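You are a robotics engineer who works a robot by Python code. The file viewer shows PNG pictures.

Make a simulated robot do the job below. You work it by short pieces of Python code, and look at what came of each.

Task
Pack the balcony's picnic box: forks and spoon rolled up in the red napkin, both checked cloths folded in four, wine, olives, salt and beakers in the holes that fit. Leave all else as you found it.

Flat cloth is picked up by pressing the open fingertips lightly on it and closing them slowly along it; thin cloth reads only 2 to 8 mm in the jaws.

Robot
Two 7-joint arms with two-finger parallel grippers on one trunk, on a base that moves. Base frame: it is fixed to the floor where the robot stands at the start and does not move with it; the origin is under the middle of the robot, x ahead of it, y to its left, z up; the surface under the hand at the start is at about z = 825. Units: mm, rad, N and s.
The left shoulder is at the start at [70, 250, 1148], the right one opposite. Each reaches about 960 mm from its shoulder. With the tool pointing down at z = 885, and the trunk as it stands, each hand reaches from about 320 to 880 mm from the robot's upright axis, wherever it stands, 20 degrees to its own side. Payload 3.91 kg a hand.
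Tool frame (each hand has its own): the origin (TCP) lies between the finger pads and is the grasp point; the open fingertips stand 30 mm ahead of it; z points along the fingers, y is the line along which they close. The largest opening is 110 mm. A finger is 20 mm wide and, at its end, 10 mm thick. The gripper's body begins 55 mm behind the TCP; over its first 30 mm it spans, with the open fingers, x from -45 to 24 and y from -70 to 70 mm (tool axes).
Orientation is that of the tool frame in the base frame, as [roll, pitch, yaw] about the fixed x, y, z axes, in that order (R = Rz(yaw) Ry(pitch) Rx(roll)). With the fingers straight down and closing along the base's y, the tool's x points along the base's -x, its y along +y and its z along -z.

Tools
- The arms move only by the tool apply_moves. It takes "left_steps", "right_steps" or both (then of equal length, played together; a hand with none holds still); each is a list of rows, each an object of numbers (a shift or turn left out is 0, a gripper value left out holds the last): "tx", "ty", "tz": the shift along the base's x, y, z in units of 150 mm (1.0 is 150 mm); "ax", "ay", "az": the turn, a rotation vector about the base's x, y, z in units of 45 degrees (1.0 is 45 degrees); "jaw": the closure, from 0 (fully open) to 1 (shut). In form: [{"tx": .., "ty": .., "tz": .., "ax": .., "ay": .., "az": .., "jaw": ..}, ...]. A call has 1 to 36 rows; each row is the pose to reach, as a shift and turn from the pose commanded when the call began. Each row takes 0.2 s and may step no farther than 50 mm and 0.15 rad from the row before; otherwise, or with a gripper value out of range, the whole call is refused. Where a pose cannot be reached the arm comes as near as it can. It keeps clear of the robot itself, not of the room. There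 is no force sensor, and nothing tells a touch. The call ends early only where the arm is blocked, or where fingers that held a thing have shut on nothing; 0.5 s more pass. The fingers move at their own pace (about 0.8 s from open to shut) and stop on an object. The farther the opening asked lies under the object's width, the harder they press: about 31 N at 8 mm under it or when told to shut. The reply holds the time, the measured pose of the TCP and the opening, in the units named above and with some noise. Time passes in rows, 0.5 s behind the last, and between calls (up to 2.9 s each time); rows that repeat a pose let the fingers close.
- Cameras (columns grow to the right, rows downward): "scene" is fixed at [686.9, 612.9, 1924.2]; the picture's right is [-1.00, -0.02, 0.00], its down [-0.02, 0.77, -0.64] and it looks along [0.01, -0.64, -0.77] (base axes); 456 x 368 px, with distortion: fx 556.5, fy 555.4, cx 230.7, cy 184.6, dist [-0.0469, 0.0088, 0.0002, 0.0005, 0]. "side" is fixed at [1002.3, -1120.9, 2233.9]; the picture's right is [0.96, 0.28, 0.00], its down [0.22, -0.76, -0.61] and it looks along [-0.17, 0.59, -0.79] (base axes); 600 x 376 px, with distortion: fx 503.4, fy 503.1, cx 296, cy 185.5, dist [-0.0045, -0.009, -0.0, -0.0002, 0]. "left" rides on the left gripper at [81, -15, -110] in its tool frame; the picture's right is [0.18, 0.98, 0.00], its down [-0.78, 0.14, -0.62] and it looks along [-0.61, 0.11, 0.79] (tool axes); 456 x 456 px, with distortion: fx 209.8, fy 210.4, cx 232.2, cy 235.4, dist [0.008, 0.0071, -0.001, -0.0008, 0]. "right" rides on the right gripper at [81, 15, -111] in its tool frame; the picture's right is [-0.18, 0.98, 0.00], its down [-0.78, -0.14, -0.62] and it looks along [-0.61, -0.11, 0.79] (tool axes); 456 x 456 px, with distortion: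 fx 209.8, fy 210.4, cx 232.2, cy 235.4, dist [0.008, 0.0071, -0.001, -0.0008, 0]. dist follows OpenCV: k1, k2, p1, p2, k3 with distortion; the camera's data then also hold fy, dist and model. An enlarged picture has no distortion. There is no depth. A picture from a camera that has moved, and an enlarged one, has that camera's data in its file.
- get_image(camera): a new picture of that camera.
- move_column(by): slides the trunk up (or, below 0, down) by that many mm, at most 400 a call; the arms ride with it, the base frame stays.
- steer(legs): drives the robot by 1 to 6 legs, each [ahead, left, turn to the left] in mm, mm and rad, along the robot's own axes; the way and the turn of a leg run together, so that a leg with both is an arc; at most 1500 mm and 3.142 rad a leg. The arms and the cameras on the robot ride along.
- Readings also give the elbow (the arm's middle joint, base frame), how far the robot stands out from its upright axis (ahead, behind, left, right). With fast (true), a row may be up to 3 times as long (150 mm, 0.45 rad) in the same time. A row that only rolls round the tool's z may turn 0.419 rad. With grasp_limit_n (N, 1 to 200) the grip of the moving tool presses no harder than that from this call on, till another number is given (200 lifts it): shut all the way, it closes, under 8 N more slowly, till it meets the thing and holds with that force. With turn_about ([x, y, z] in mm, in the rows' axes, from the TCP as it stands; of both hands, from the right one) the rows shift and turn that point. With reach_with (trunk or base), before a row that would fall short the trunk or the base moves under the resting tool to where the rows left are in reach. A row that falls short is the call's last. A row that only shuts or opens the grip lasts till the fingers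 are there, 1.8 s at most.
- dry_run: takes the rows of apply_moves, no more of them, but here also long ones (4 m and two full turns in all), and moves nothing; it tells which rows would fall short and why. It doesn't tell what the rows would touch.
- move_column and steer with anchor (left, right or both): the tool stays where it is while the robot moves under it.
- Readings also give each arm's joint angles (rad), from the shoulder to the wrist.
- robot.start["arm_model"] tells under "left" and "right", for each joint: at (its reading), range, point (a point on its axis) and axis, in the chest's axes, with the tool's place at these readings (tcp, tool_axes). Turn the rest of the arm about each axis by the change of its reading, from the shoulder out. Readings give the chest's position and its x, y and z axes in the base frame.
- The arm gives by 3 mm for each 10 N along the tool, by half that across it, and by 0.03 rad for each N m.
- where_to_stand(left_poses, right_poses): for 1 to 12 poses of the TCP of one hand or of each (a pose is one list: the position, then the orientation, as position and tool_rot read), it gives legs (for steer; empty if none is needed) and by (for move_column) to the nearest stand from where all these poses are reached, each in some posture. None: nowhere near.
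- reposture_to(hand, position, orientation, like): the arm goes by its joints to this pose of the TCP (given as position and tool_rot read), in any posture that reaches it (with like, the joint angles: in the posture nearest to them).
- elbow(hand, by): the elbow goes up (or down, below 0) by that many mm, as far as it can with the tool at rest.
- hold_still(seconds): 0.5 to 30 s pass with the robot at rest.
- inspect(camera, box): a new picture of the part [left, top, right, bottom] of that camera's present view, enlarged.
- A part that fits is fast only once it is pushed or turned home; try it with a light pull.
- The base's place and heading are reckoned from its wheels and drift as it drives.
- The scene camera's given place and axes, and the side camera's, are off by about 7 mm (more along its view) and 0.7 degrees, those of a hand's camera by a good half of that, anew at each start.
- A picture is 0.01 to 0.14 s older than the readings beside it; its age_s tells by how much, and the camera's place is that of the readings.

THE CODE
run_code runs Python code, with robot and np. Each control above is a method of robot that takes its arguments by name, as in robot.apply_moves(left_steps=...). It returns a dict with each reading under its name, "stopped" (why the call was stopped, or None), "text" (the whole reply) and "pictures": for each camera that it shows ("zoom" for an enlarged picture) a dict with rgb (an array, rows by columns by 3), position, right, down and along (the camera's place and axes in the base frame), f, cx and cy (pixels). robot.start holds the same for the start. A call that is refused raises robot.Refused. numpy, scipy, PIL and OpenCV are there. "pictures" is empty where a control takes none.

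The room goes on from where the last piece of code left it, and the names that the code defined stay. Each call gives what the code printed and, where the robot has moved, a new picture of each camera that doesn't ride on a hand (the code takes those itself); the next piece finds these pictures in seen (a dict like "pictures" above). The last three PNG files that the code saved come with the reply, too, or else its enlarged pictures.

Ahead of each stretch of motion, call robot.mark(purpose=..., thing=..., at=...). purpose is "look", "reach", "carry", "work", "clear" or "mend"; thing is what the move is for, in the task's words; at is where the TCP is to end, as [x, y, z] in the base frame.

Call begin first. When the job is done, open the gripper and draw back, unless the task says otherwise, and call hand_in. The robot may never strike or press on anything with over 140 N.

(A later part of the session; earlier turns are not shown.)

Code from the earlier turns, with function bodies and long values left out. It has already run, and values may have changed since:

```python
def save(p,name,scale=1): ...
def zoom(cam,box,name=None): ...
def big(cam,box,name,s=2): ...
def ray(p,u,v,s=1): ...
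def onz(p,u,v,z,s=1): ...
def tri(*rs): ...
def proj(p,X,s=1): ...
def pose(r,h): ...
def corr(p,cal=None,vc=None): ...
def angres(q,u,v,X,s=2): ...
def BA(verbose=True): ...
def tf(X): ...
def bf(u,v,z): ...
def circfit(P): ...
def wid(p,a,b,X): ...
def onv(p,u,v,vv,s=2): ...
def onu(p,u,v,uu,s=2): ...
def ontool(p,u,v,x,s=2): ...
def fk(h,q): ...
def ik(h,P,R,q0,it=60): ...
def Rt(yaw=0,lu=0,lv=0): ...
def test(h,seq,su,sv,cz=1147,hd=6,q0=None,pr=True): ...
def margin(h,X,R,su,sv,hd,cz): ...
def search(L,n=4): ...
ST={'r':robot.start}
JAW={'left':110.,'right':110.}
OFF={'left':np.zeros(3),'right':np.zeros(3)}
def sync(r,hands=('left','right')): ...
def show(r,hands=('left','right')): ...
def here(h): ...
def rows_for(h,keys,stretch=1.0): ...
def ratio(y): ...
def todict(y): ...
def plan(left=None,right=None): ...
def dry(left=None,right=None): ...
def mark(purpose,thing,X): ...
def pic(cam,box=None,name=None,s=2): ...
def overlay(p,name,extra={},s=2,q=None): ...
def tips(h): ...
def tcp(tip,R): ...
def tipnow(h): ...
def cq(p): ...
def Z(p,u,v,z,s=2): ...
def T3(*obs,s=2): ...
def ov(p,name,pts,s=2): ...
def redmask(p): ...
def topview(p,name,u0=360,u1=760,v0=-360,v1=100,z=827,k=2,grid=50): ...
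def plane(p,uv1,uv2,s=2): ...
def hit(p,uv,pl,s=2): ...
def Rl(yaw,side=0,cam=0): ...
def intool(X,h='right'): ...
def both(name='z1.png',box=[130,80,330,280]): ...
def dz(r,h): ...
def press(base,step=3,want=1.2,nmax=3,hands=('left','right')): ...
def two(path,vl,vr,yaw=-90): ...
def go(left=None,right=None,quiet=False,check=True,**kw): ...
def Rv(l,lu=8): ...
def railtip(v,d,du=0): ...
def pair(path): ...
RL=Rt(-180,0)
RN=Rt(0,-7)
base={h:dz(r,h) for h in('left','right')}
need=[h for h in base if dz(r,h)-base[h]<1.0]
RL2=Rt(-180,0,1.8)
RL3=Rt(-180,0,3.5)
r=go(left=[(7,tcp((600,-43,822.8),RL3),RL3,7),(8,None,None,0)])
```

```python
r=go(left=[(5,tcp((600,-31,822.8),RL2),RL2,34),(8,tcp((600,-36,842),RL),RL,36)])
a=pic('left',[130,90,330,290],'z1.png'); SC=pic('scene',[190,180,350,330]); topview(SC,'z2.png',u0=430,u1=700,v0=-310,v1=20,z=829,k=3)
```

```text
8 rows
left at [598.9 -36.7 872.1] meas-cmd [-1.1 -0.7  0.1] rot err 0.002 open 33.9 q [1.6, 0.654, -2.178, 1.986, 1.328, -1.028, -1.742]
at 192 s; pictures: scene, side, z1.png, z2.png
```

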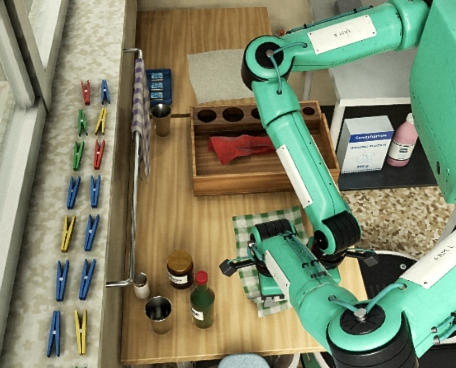

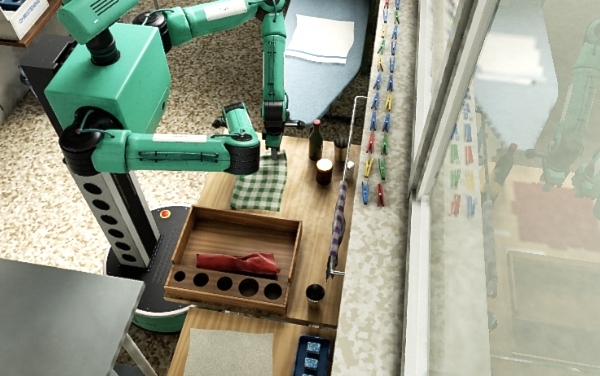

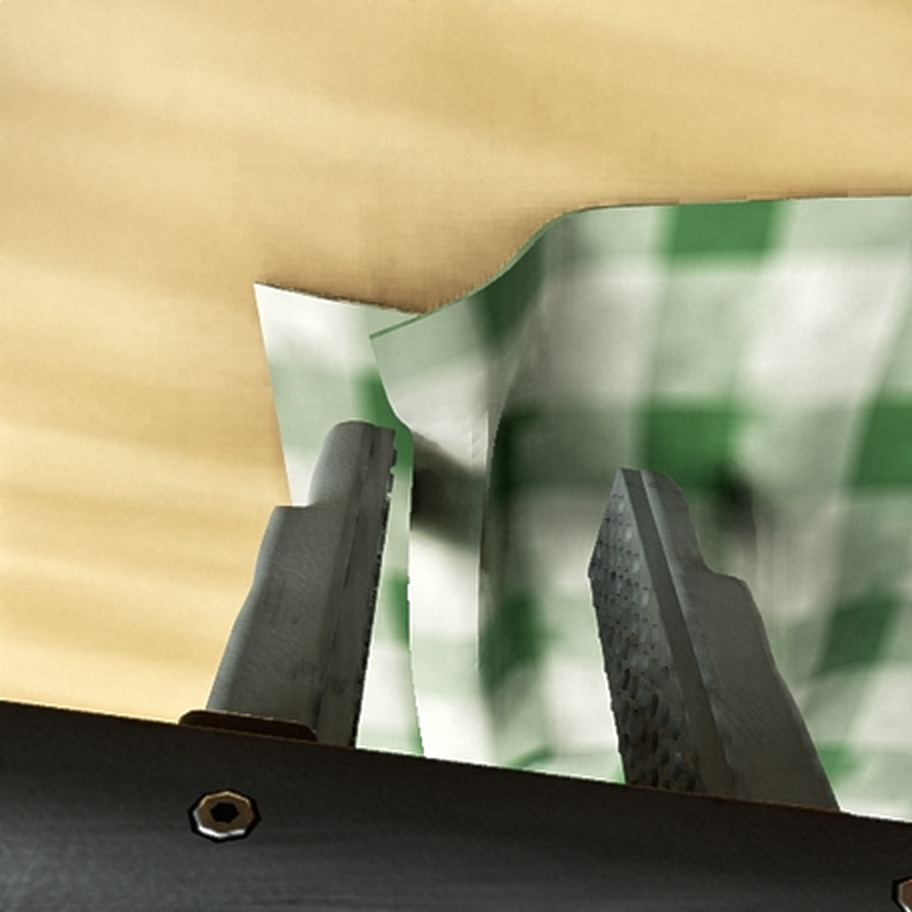

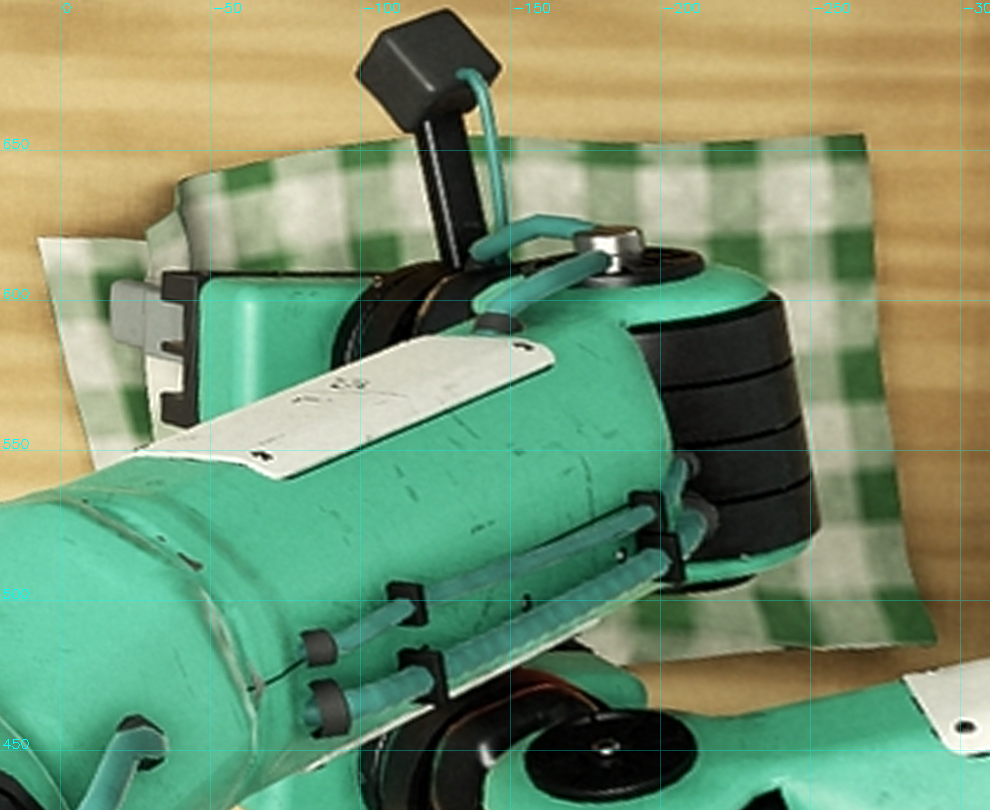

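```python
RL4=Rt(-180,4,0)
r=go(left=[(2,tcp((601,-36,829),RL),RL,34),(6,None,None,6),(7,None,None,0)])
assert r['left_opening']>0.8
r=go(left=[(2,tcp((597,-29,842),RL4),RL4,0),(6,tcp((586,-12,832),RL4),RL4,0),(8,tcp((586,-9,834),RL4),RL4,22),(11,tcp((596,-16,858),RL),RL,36)])
a=pic('left',[130,90,330,290],'z1.png'); SC=pic('scene',[190,180,350,330]); topview(SC,'z2.png',u0=430,u1=700,v0=-310,v1=40,z=829,k=3)
```

```text
7 rows
left at [600.4 -37.4 859.6] meas-cmd [-0.6 -1.4  0.6] rot err 0.006 open 2.6 q [1.587, 0.637, -2.194, 1.962, 1.321, -1.009, -1.74]
11 rows
left at [595.4 -16.5 887.6] meas-cmd [-0.6 -0.5 -0.4] rot err 0.005 open 35.8 q [1.599, 0.737, -2.131, 2.028, 1.328, -1.086, -1.784]
at 197 s; pictures: scene, side, z1.png, z2.png
```

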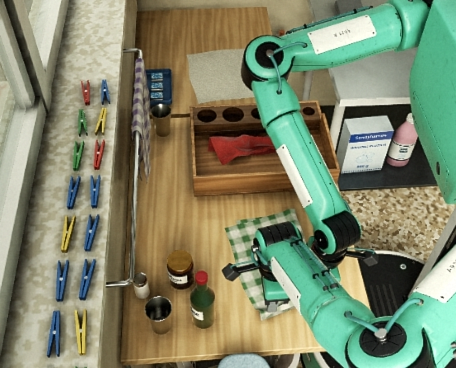

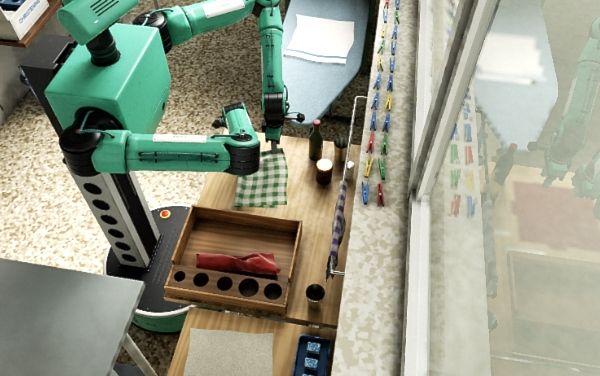

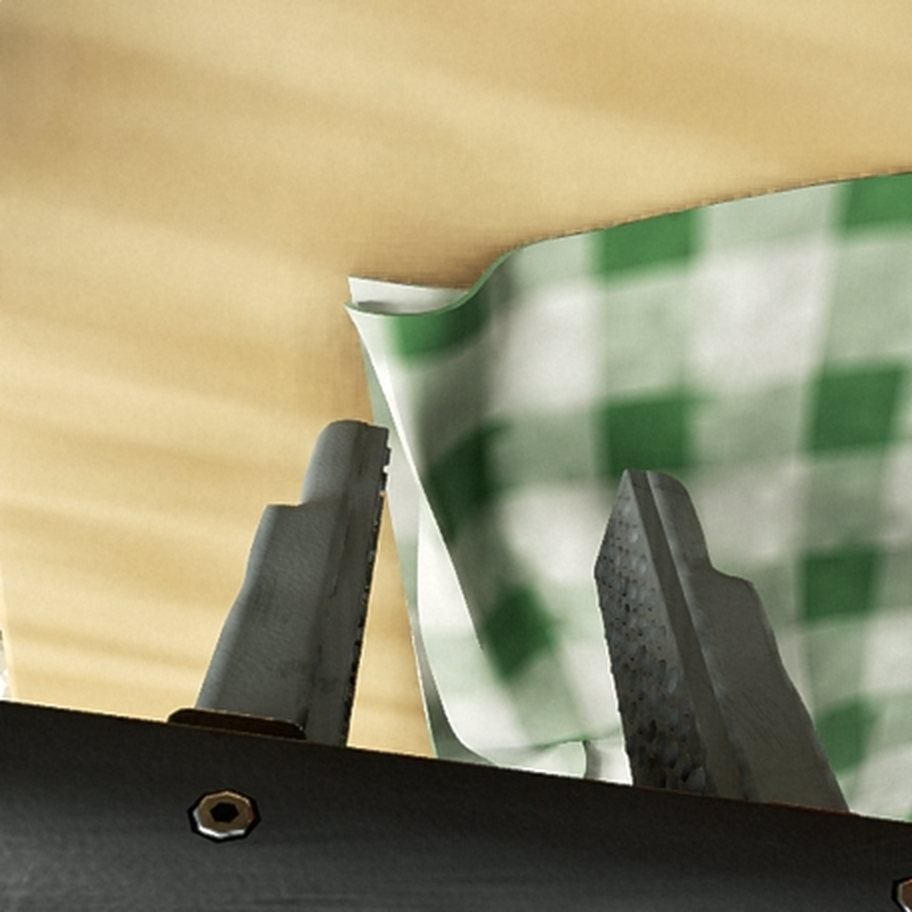

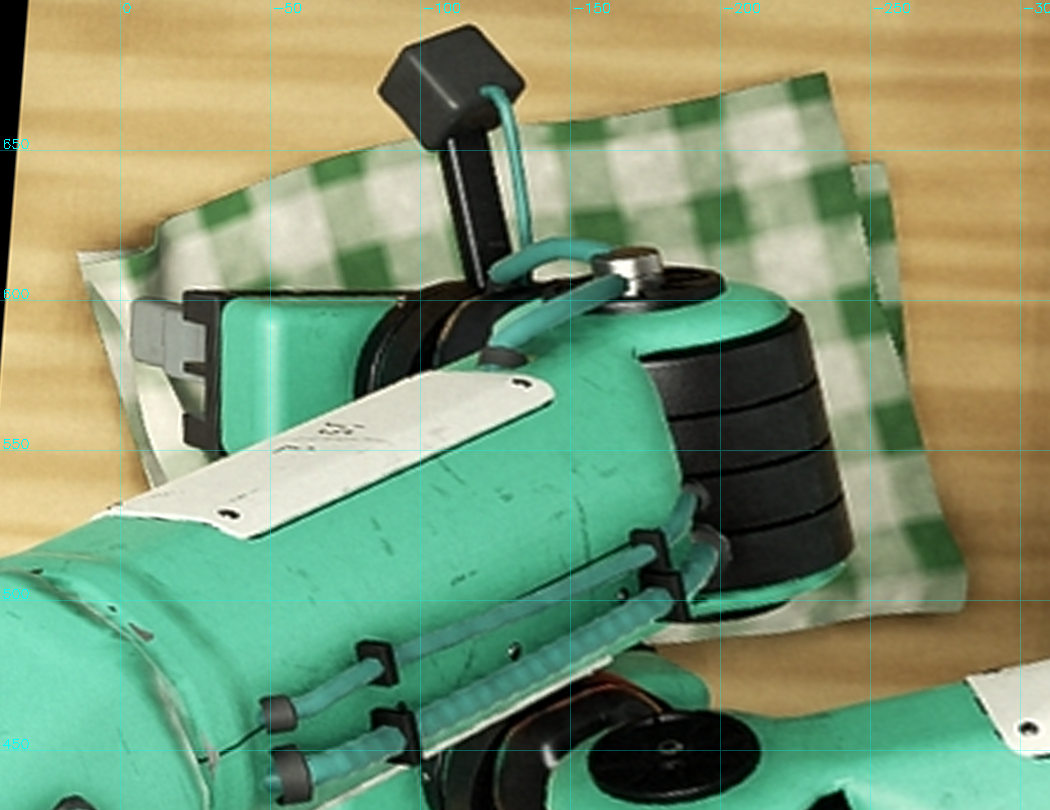

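```python
RL5=Rt(-164,0,0)
r=go(left=[(3,tcp((598,-23,848),RL5),RL5,33),(7,tcp((598,-22.5,822.8),RL5),RL5,33)])
a=pic('left',[130,90,330,290],'z1.png')
```

```text
7 rows
left at [597.3 -23.2 856.2] meas-cmd [-0.7 -0.7  3.4] rot err 0.004 open 33.0 q [1.527, 0.703, -2.126, 1.974, 1.281, -1.056, -1.499]
at 199 s; pictures: scene, side, z1.png
```

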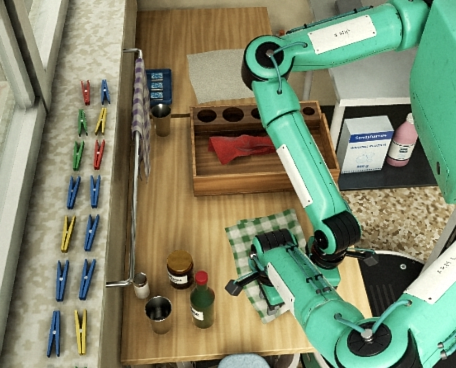

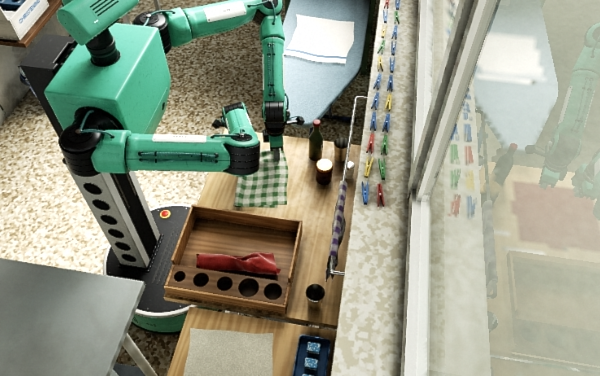

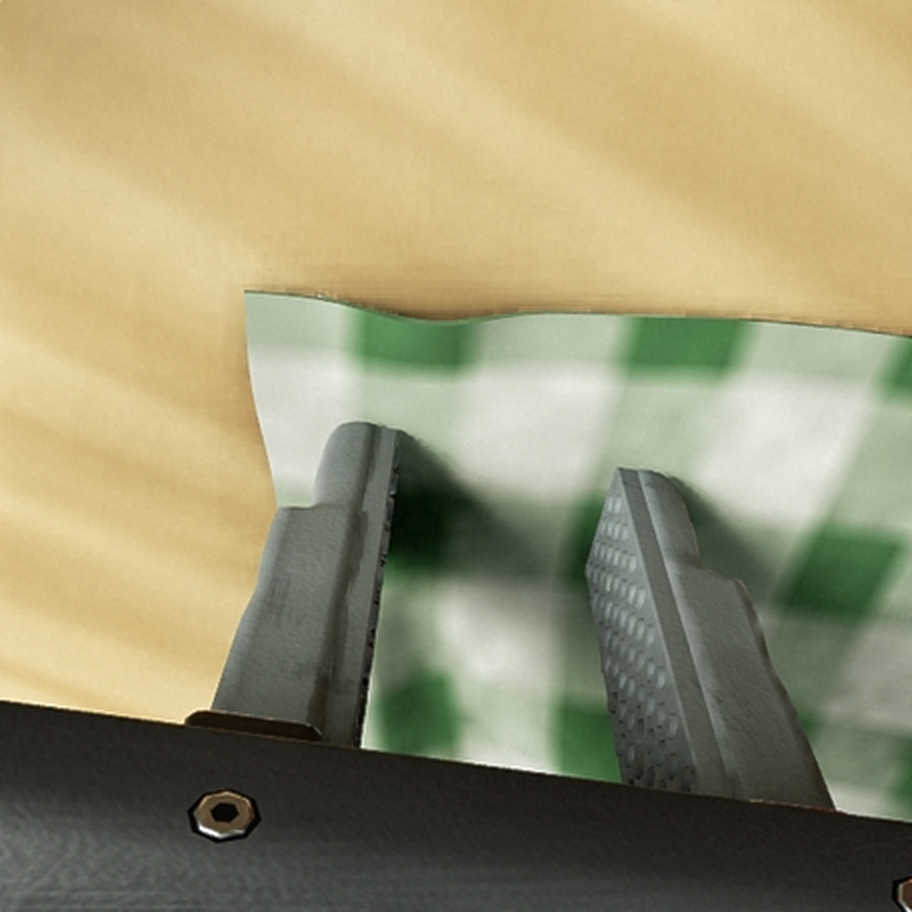

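```python
r=go(left=[(7,tcp((599.5,-28,822.8),RL5),RL5,7),(8,None,None,0)])
a=pic('left',[150,110,330,290],'z1.png'); SC=pic('scene',[225,270,295,330],'z2.png')
```

```text
8 rows
left at [598.6 -28.8 856.6] meas-cmd [-0.9 -0.8  3.8] rot err 0.003 open 2.9 q [1.522, 0.691, -2.121, 1.969, 1.276, -1.059, -1.485]
at 201 s; pictures: scene, side, z1.png, z2.png
```

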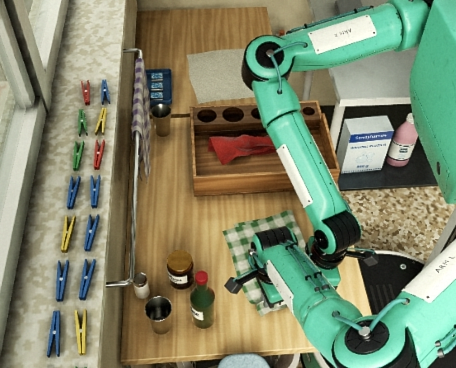

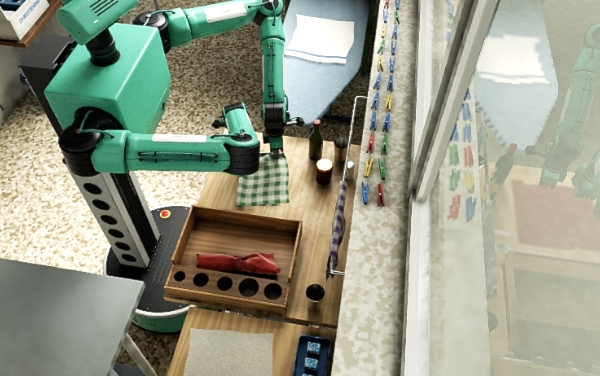

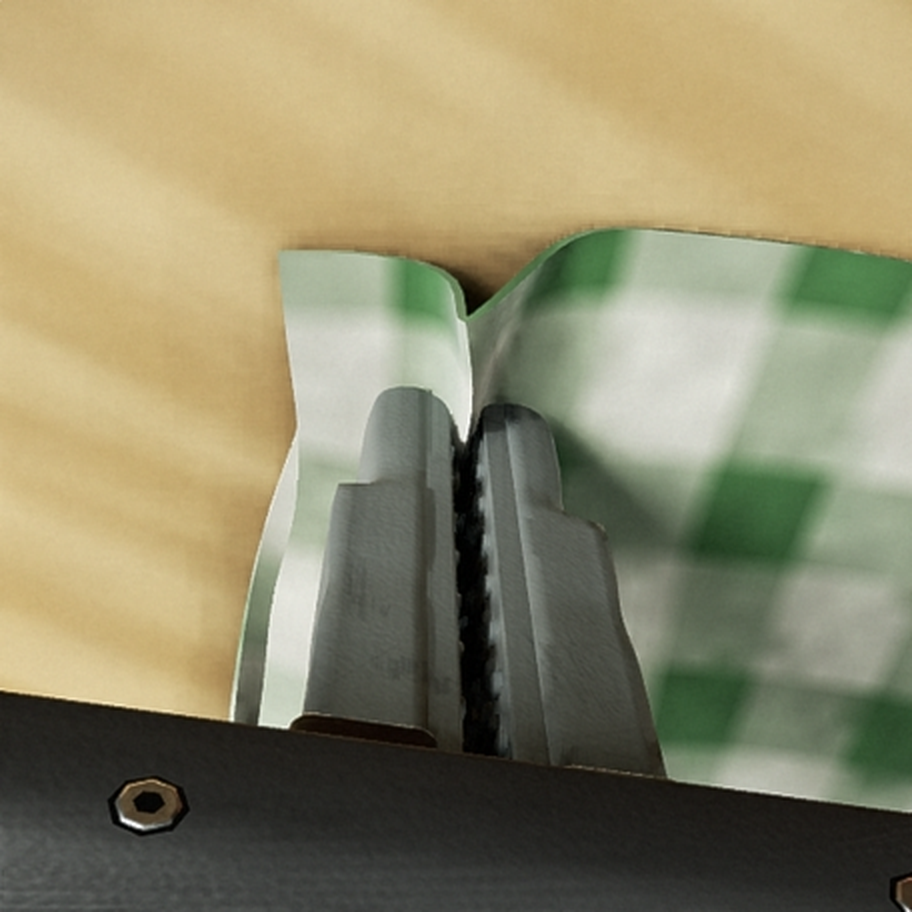

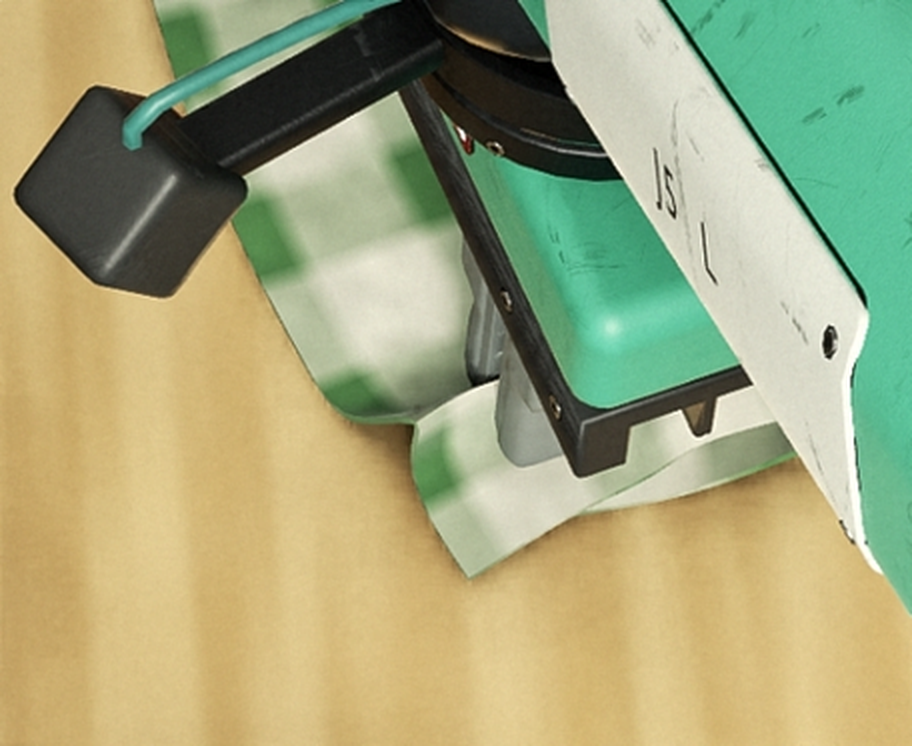

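```python
mark('carry','green checked cloth',(500,-380,875))
RLh=Rt(-175,3,0)
r=go(left=[(6,tcp((602,-52,872),RLh),RLh,0)],right=[(6,tcp((501,-70,878),RN),RN,0)])
a,b=both(box=[110,60,350,300]); SC=pic('scene',[215,230,315,330],'z2.png')
```

```text
6 rows
left at [602.8 -52.8 901.8] meas-cmd [-0.7 -0.8 -0.1] rot err 0.003 open 2.9 q [1.592, 0.656, -2.068, 1.977, 1.436, -1.131, -1.709]
right at [497.5 -69.4 908.1] meas-cmd [0.2 0.6 0.3] rot err 0.005 open 2.6 q [1.567, -0.129, -1.993, 1.822, -1.813, 1.213, -1.122]
at 203 s; pictures: scene, side, z1.png, z2.png
```

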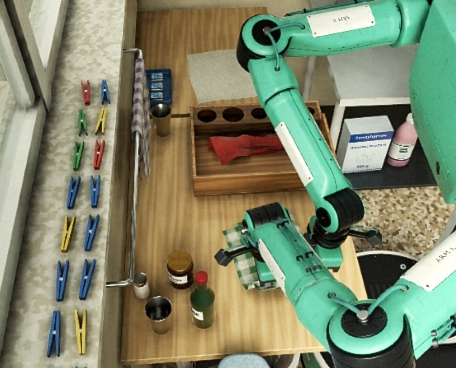

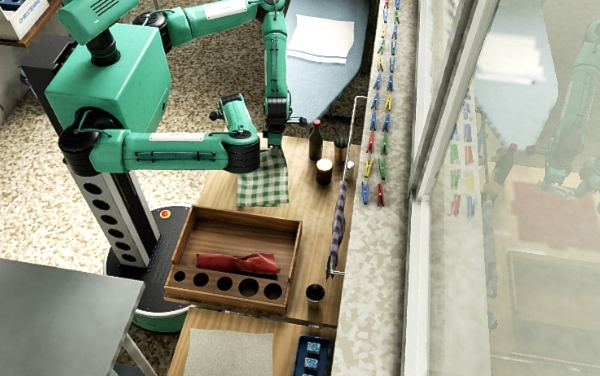

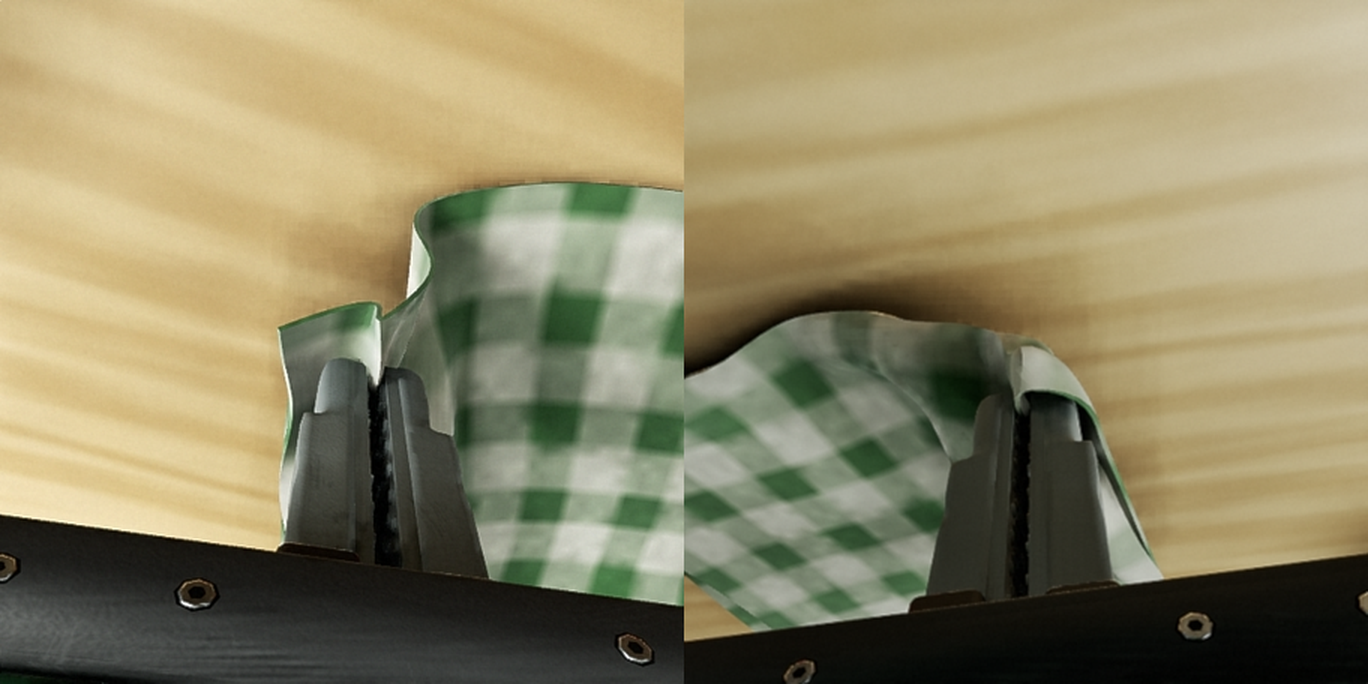

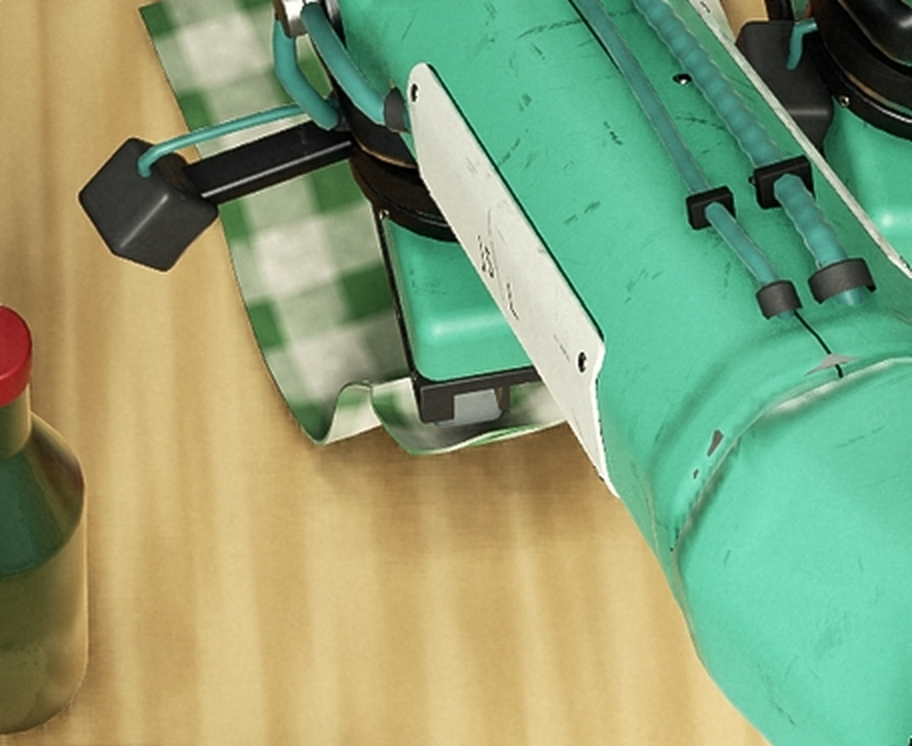

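```python
RLh=Rt(-180,4,4); RNh=Rt(0,-6,4)
def nf(path,uL,uR,dzL=0):
    """path rows: (t, v, tip z, lean toward +v, opening[, du])"""
    out={}
    for h,u,yaw,lu,d in(('left',uL,-180,4,dzL),('right',uR,0,-6,0)):
        out[h]=[(p[0],tcp((u+(p[5] if len(p)>5 else 0),p[1],p[2]+d),Rt(yaw,lu,p[3])),Rt(yaw,lu,p[3]),p[4]) for p in path]
    return out
k=nf([(6,-140,975,2,0),(13,-225,1095,5,0),(16,-240,1125,6,0)],609,499,-6)
r=go(**k)
a,b=both(box=[90,60,370,340]); SC=pic('scene',[200,110,340,270],'z2.png'); SD=pic('side',[205,110,315,225],'z3.png')
```

```text
16 rows
left at [ 609.7 -238.1 1148.5] meas-cmd [-1.4 -1.2 -0.2] rot err 0.011 open 2.9 q [1.878, 0.325, -1.712, 1.819, 1.93, -1.367, -1.689]
right at [ 496.3 -237.3 1155. ] meas-cmd [ 0.4 -0.4  0.3] rot err 0.008 open 2.6 q [1.99, 0.342, -1.677, 2.213, -1.311, 1.499, -1.311]
at 208 s; pictures: scene, side, z1.png, z2.png, z3.png
```

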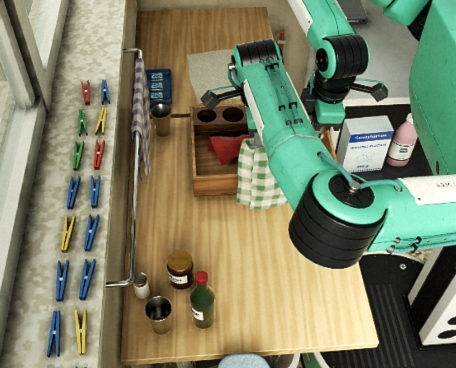

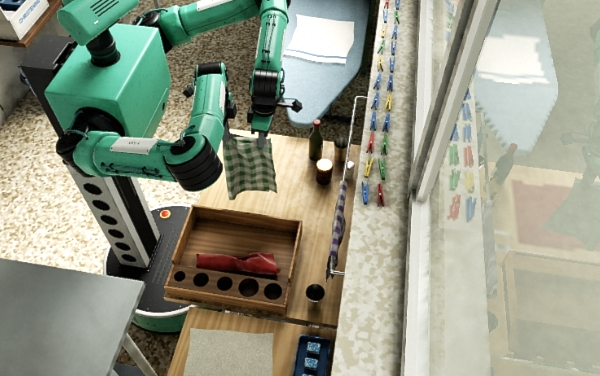

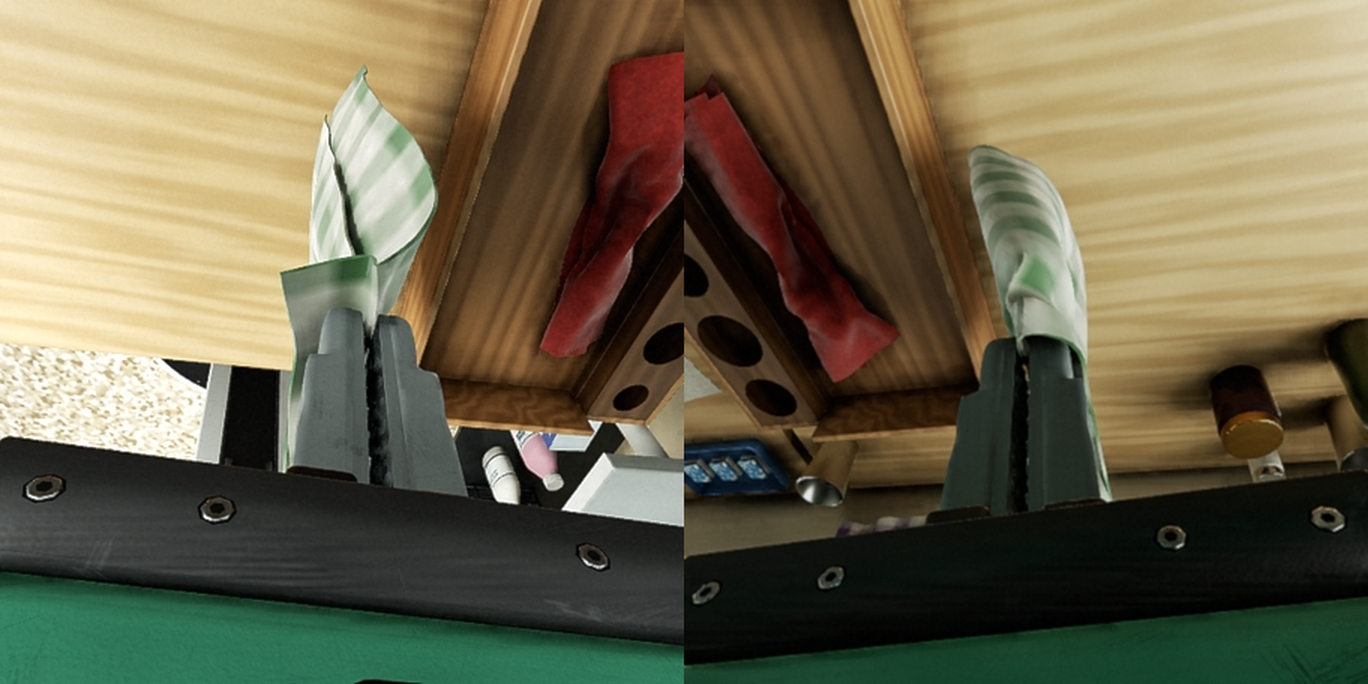

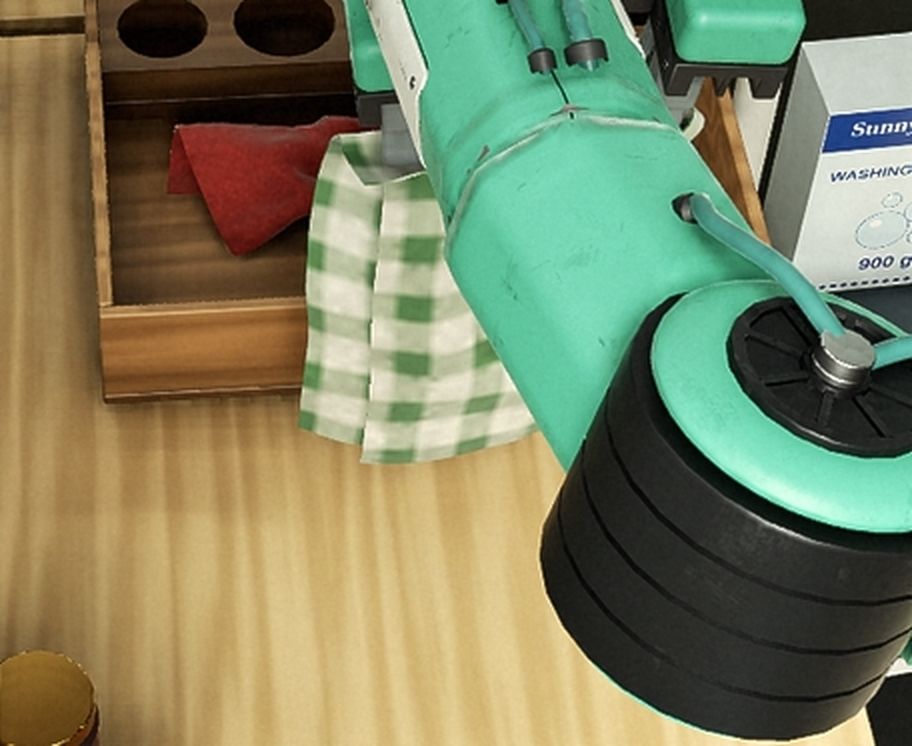

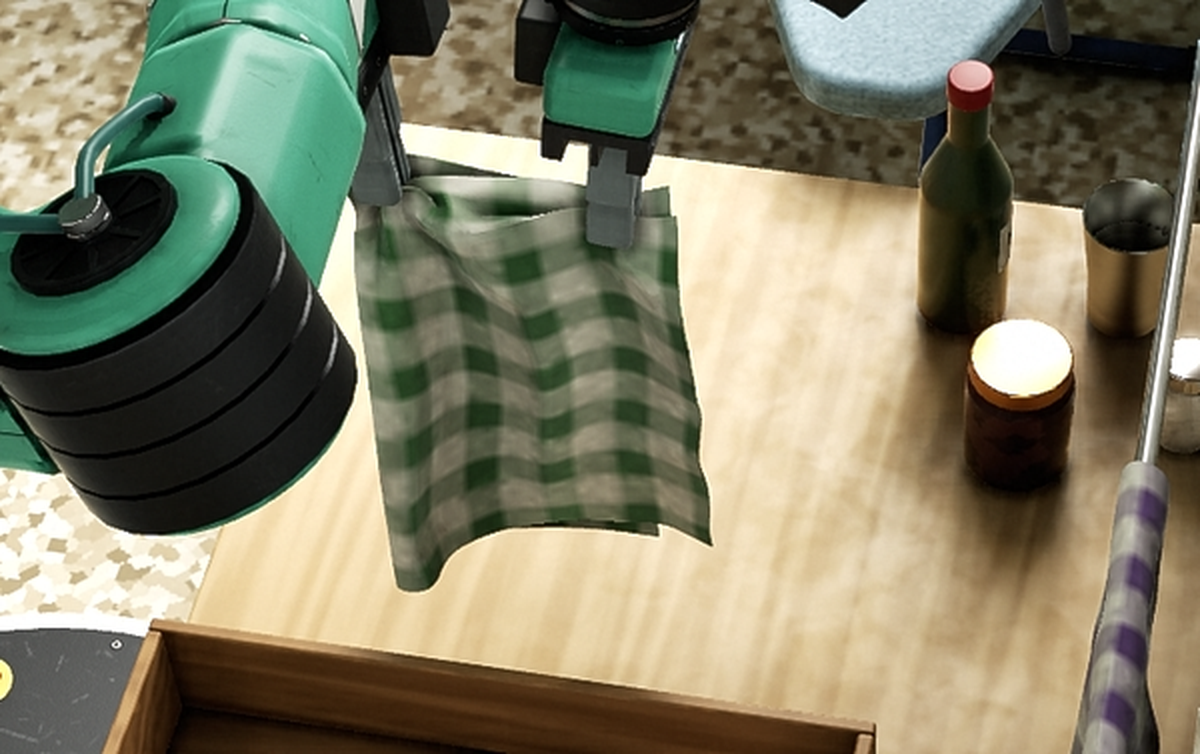

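```python
print('T corner',T3((SC,300,429),(SD,713,546)),'B corner',T3((SC,360,463),(SD,658,535)))
print('fold bottom',tf(onv(SD,412,590,-262)),Z(b,(975-684)*4/3,148*4/3,895), T3((SD,412,590),(b,(978-684)*4/3,148*4/3)))
print('T top corner',T3((SD,669,187),(a,280*4/3,272*4/3)))
SD2=pic('side',[220,125,282,175],'z1.png'); SC2=pic('scene',[228,125,290,215],'z2.png'); c=pic('left',[180,70,300,260],'z3.png')
```

```text
T corner (array([ 647.4, -252.7,  905.6]), [0.6, 0.6]) B corner (array([ 616.8, -240. ,  891.1]), [0.3, 0.3])
fold bottom [ 488.  -262.   843.3] [ 497.3 -296.6  895. ] (array([ 500.1, -295.1,  890.2]), [1.4, 1.4])
T top corner (array([ 627.5, -213.1, 1122.4]), [1.4, 1.4])
at 208 s; pictures: z1.png, z2.png, z3.png
```

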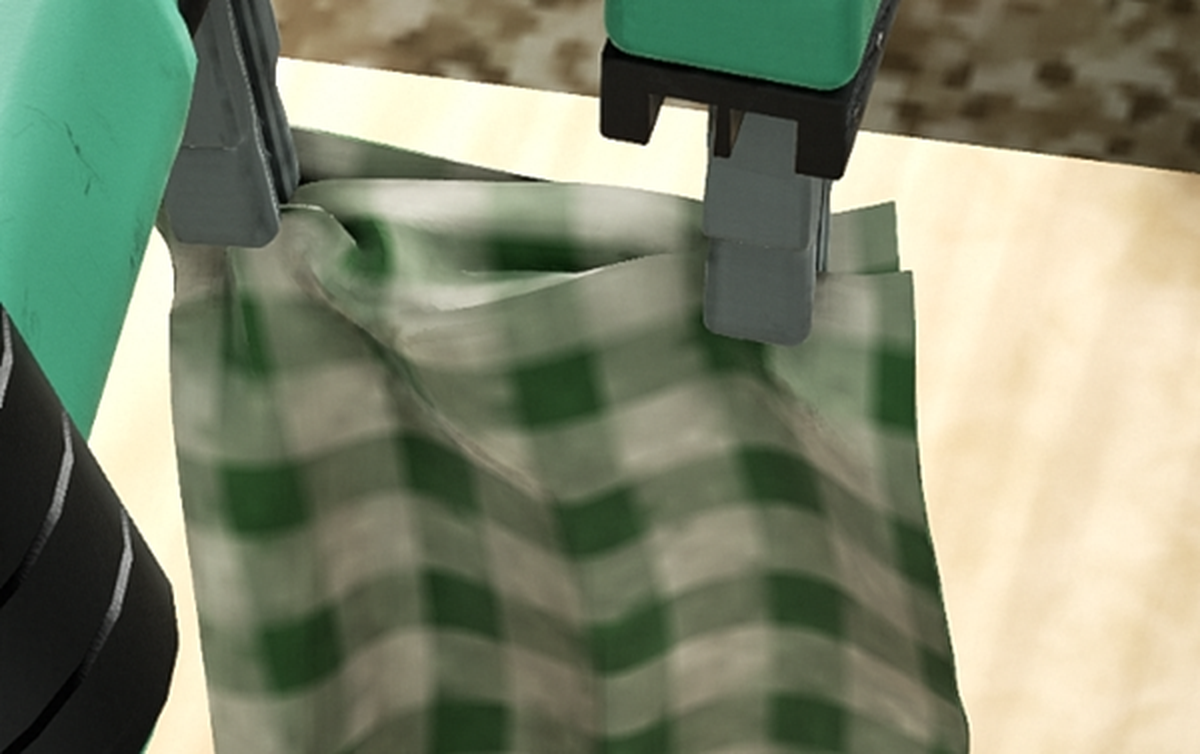

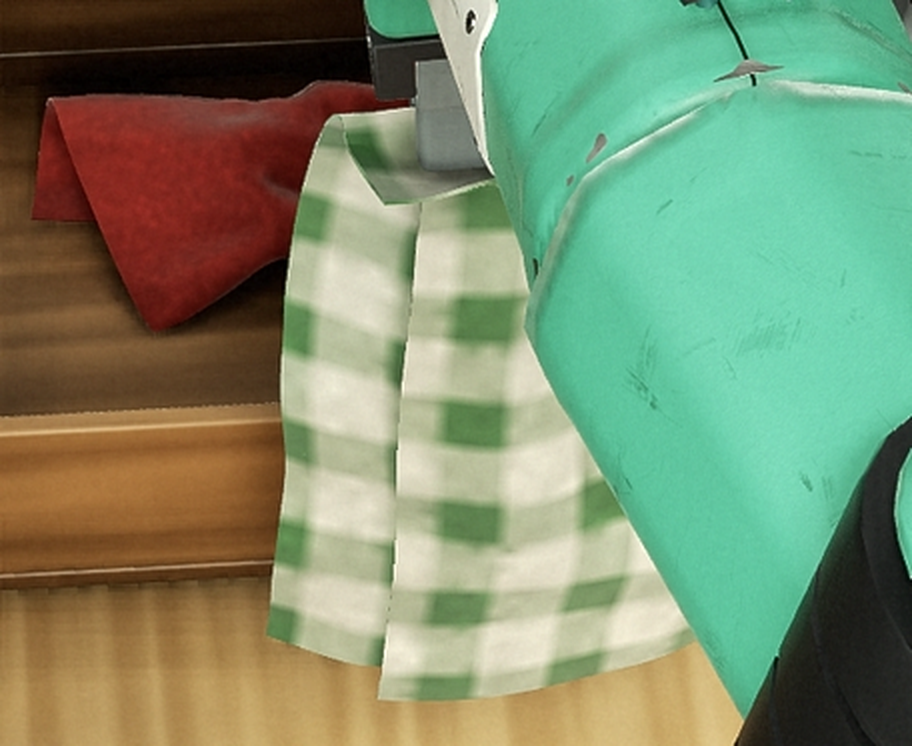

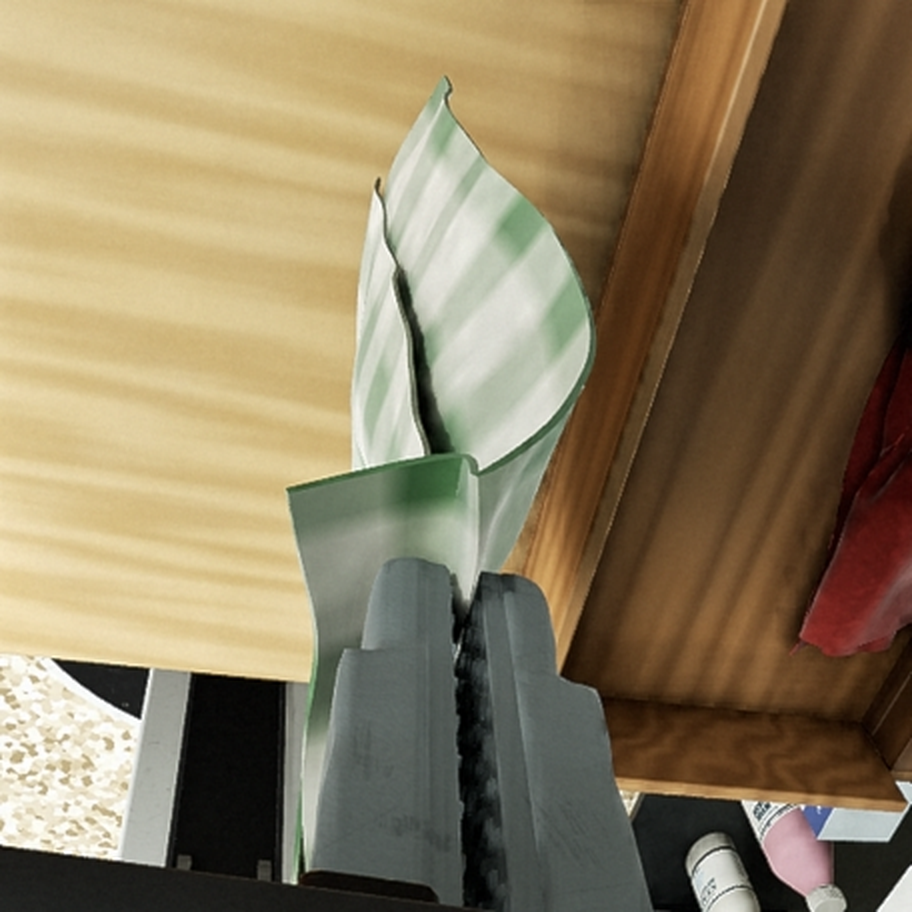

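```python
k=nf([(3,-260,1150,8,0),(9,-385,1150,14,0),(13,-385,1075,16,0),(20,-490,950,24,0),(27,-400,850,12,0)],530,420,-6)
dry(**k)
k=nf([(3,-260,1150,8,0),(9,-385,1150,14,0),(13,-385,1075,16,0),(20,-490,950,24,0),(27,-400,850,12,0)],695,585,-6)
dry(**k)
```

```text
27 rows: right hand would fall short: row 8, 9, 10, 11, 12, 13, 14, 15, 16, 17, 18, 19, 20, 21, 22, 23, 24, 25, 26, 27 (row 8: joint 4 at its end (1 is at the shoulder); short by 20.0 mm and 0.017 rad; another posture of the arm reaches the last pose; with reach_with the robot looks for a place from which the rows are in reach)
27 rows: every row is in reach
at 208 s; pictures: scene, side
```

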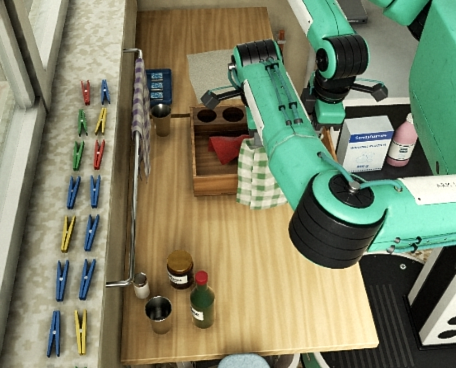

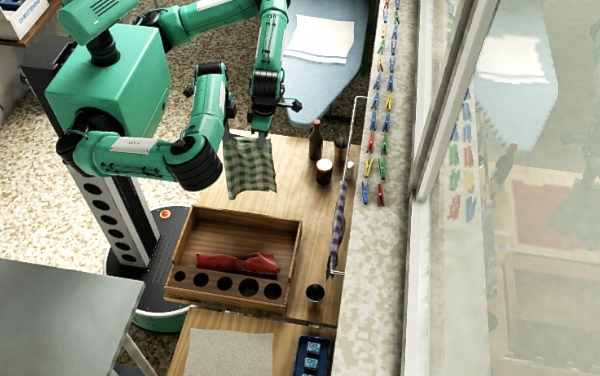

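```python
print(tipnow('left'),tipnow('right'),JAW,OFF)
ps=pic('scene',None,'a.png'); pd=pic('side',None,'b.png')
```

```text
[ 609. -240. 1119.] [ 499. -240. 1125.] {'left': np.float64(0.0), 'right': np.float64(0.0)} {'left': array([-0.4, -2.4, -0.7]), 'right': array([-2.2, -0.2, -4.1])}
at 208 s; pictures: a.png, b.png
```

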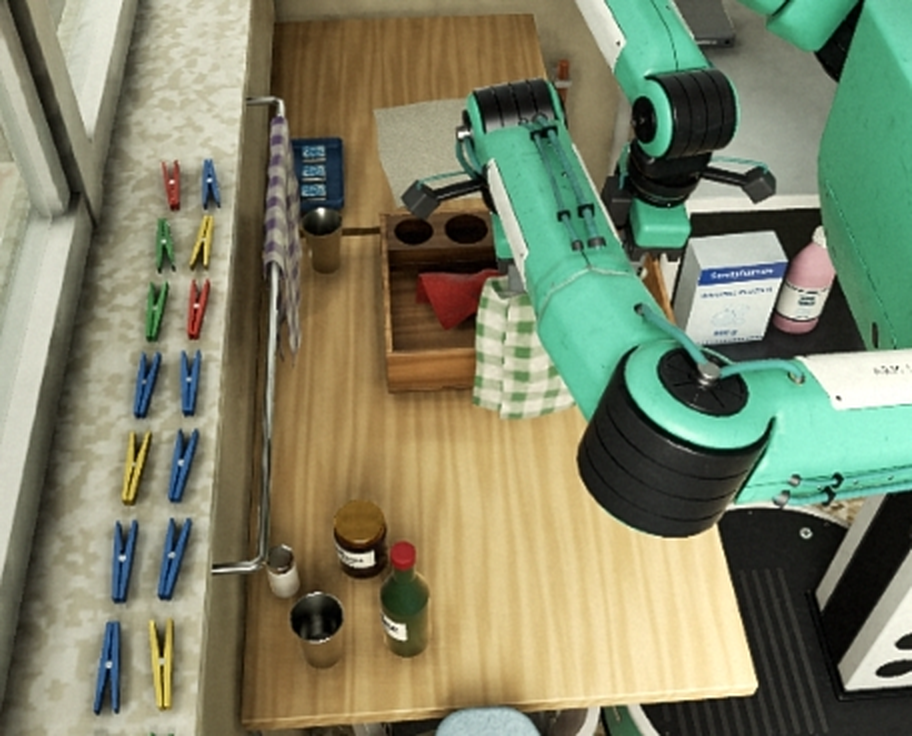

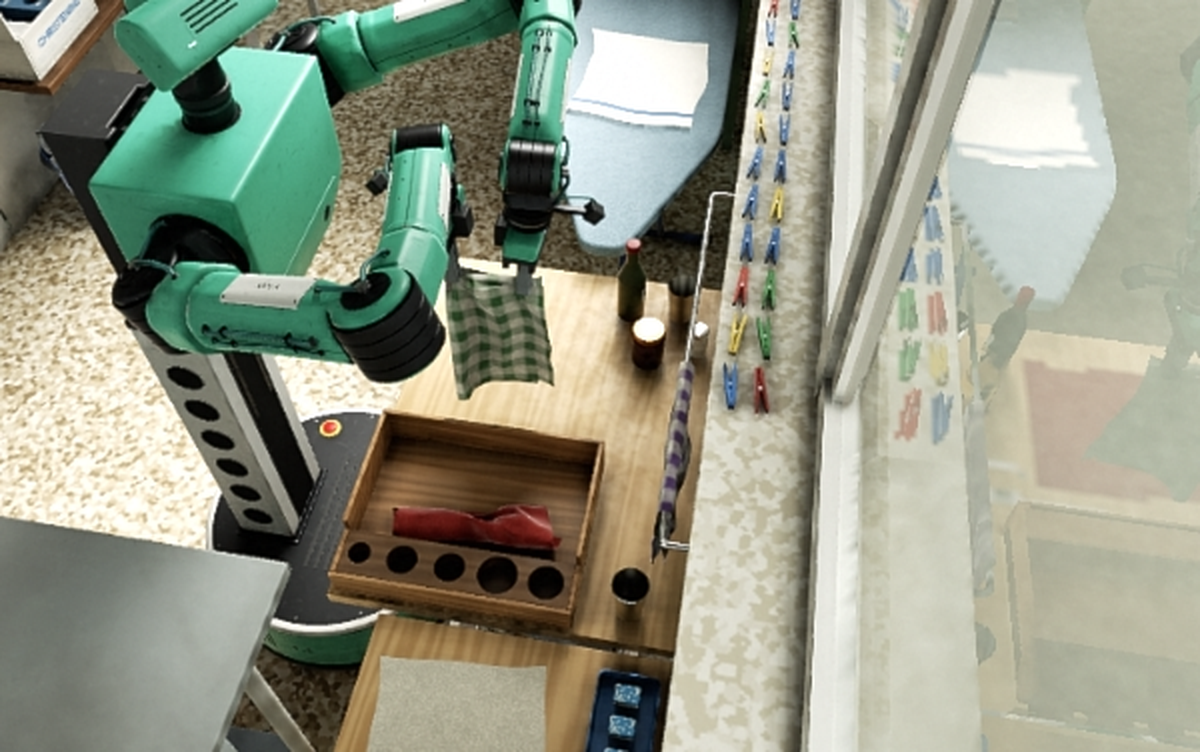

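```python
p1=pic('side',[160,195,320,320],'a.png',s=1.5)
p2=pic('side',[205,115,300,210],'b.png',s=1.5)
a,b=both(box=[60,60,400,400])
print(p1['rgb'].shape,p2['rgb'].shape)
print(ST['r']['text'][:1500])
```

```text
(377, 600, 3) (377, 600, 3)
clock: 206.7
left_position: [631.6, -170.7, 1149.2]
left_tool_rot: [3.037, 0.079, 0.099]
left_opening: 2.9
left_joint angles: [1.878, 0.325, -1.712, 1.819, 1.93, -1.367, -1.689]
left_elbow: [544.1, 205.9, 1375.1]
right_position: [520.6, -183.9, 1159.1]
right_tool_rot: [-3.039, 0.11, -3.042]
right_opening: 2.6
right_joint angles: [1.99, 0.342, -1.677, 2.213, -1.311, 1.499, -1.311]
right_elbow: [597.1, -515.7, 1415.0]
left joints allow a turn about the tool's z of: [1.396, -5.236]
right joints allow a turn about the tool's z of: [2.618, -1.745]
trunk travel left (down, up): [-695.0, 245.0]
robot x, y, heading: [138.3, -193.9, 0.093]
stands out: [600.0, 290.0, 420.0, 430.0]
chest position: [147.7, -192.4, 1260.7]
chest axes: [[0.9953, 0.0967, -0.0039], [-0.0967, 0.9953, -0.0001], [0.0039, 0.0005, 1.0]]
at 208 s; pictures: a.png, b.png, z1.png
```

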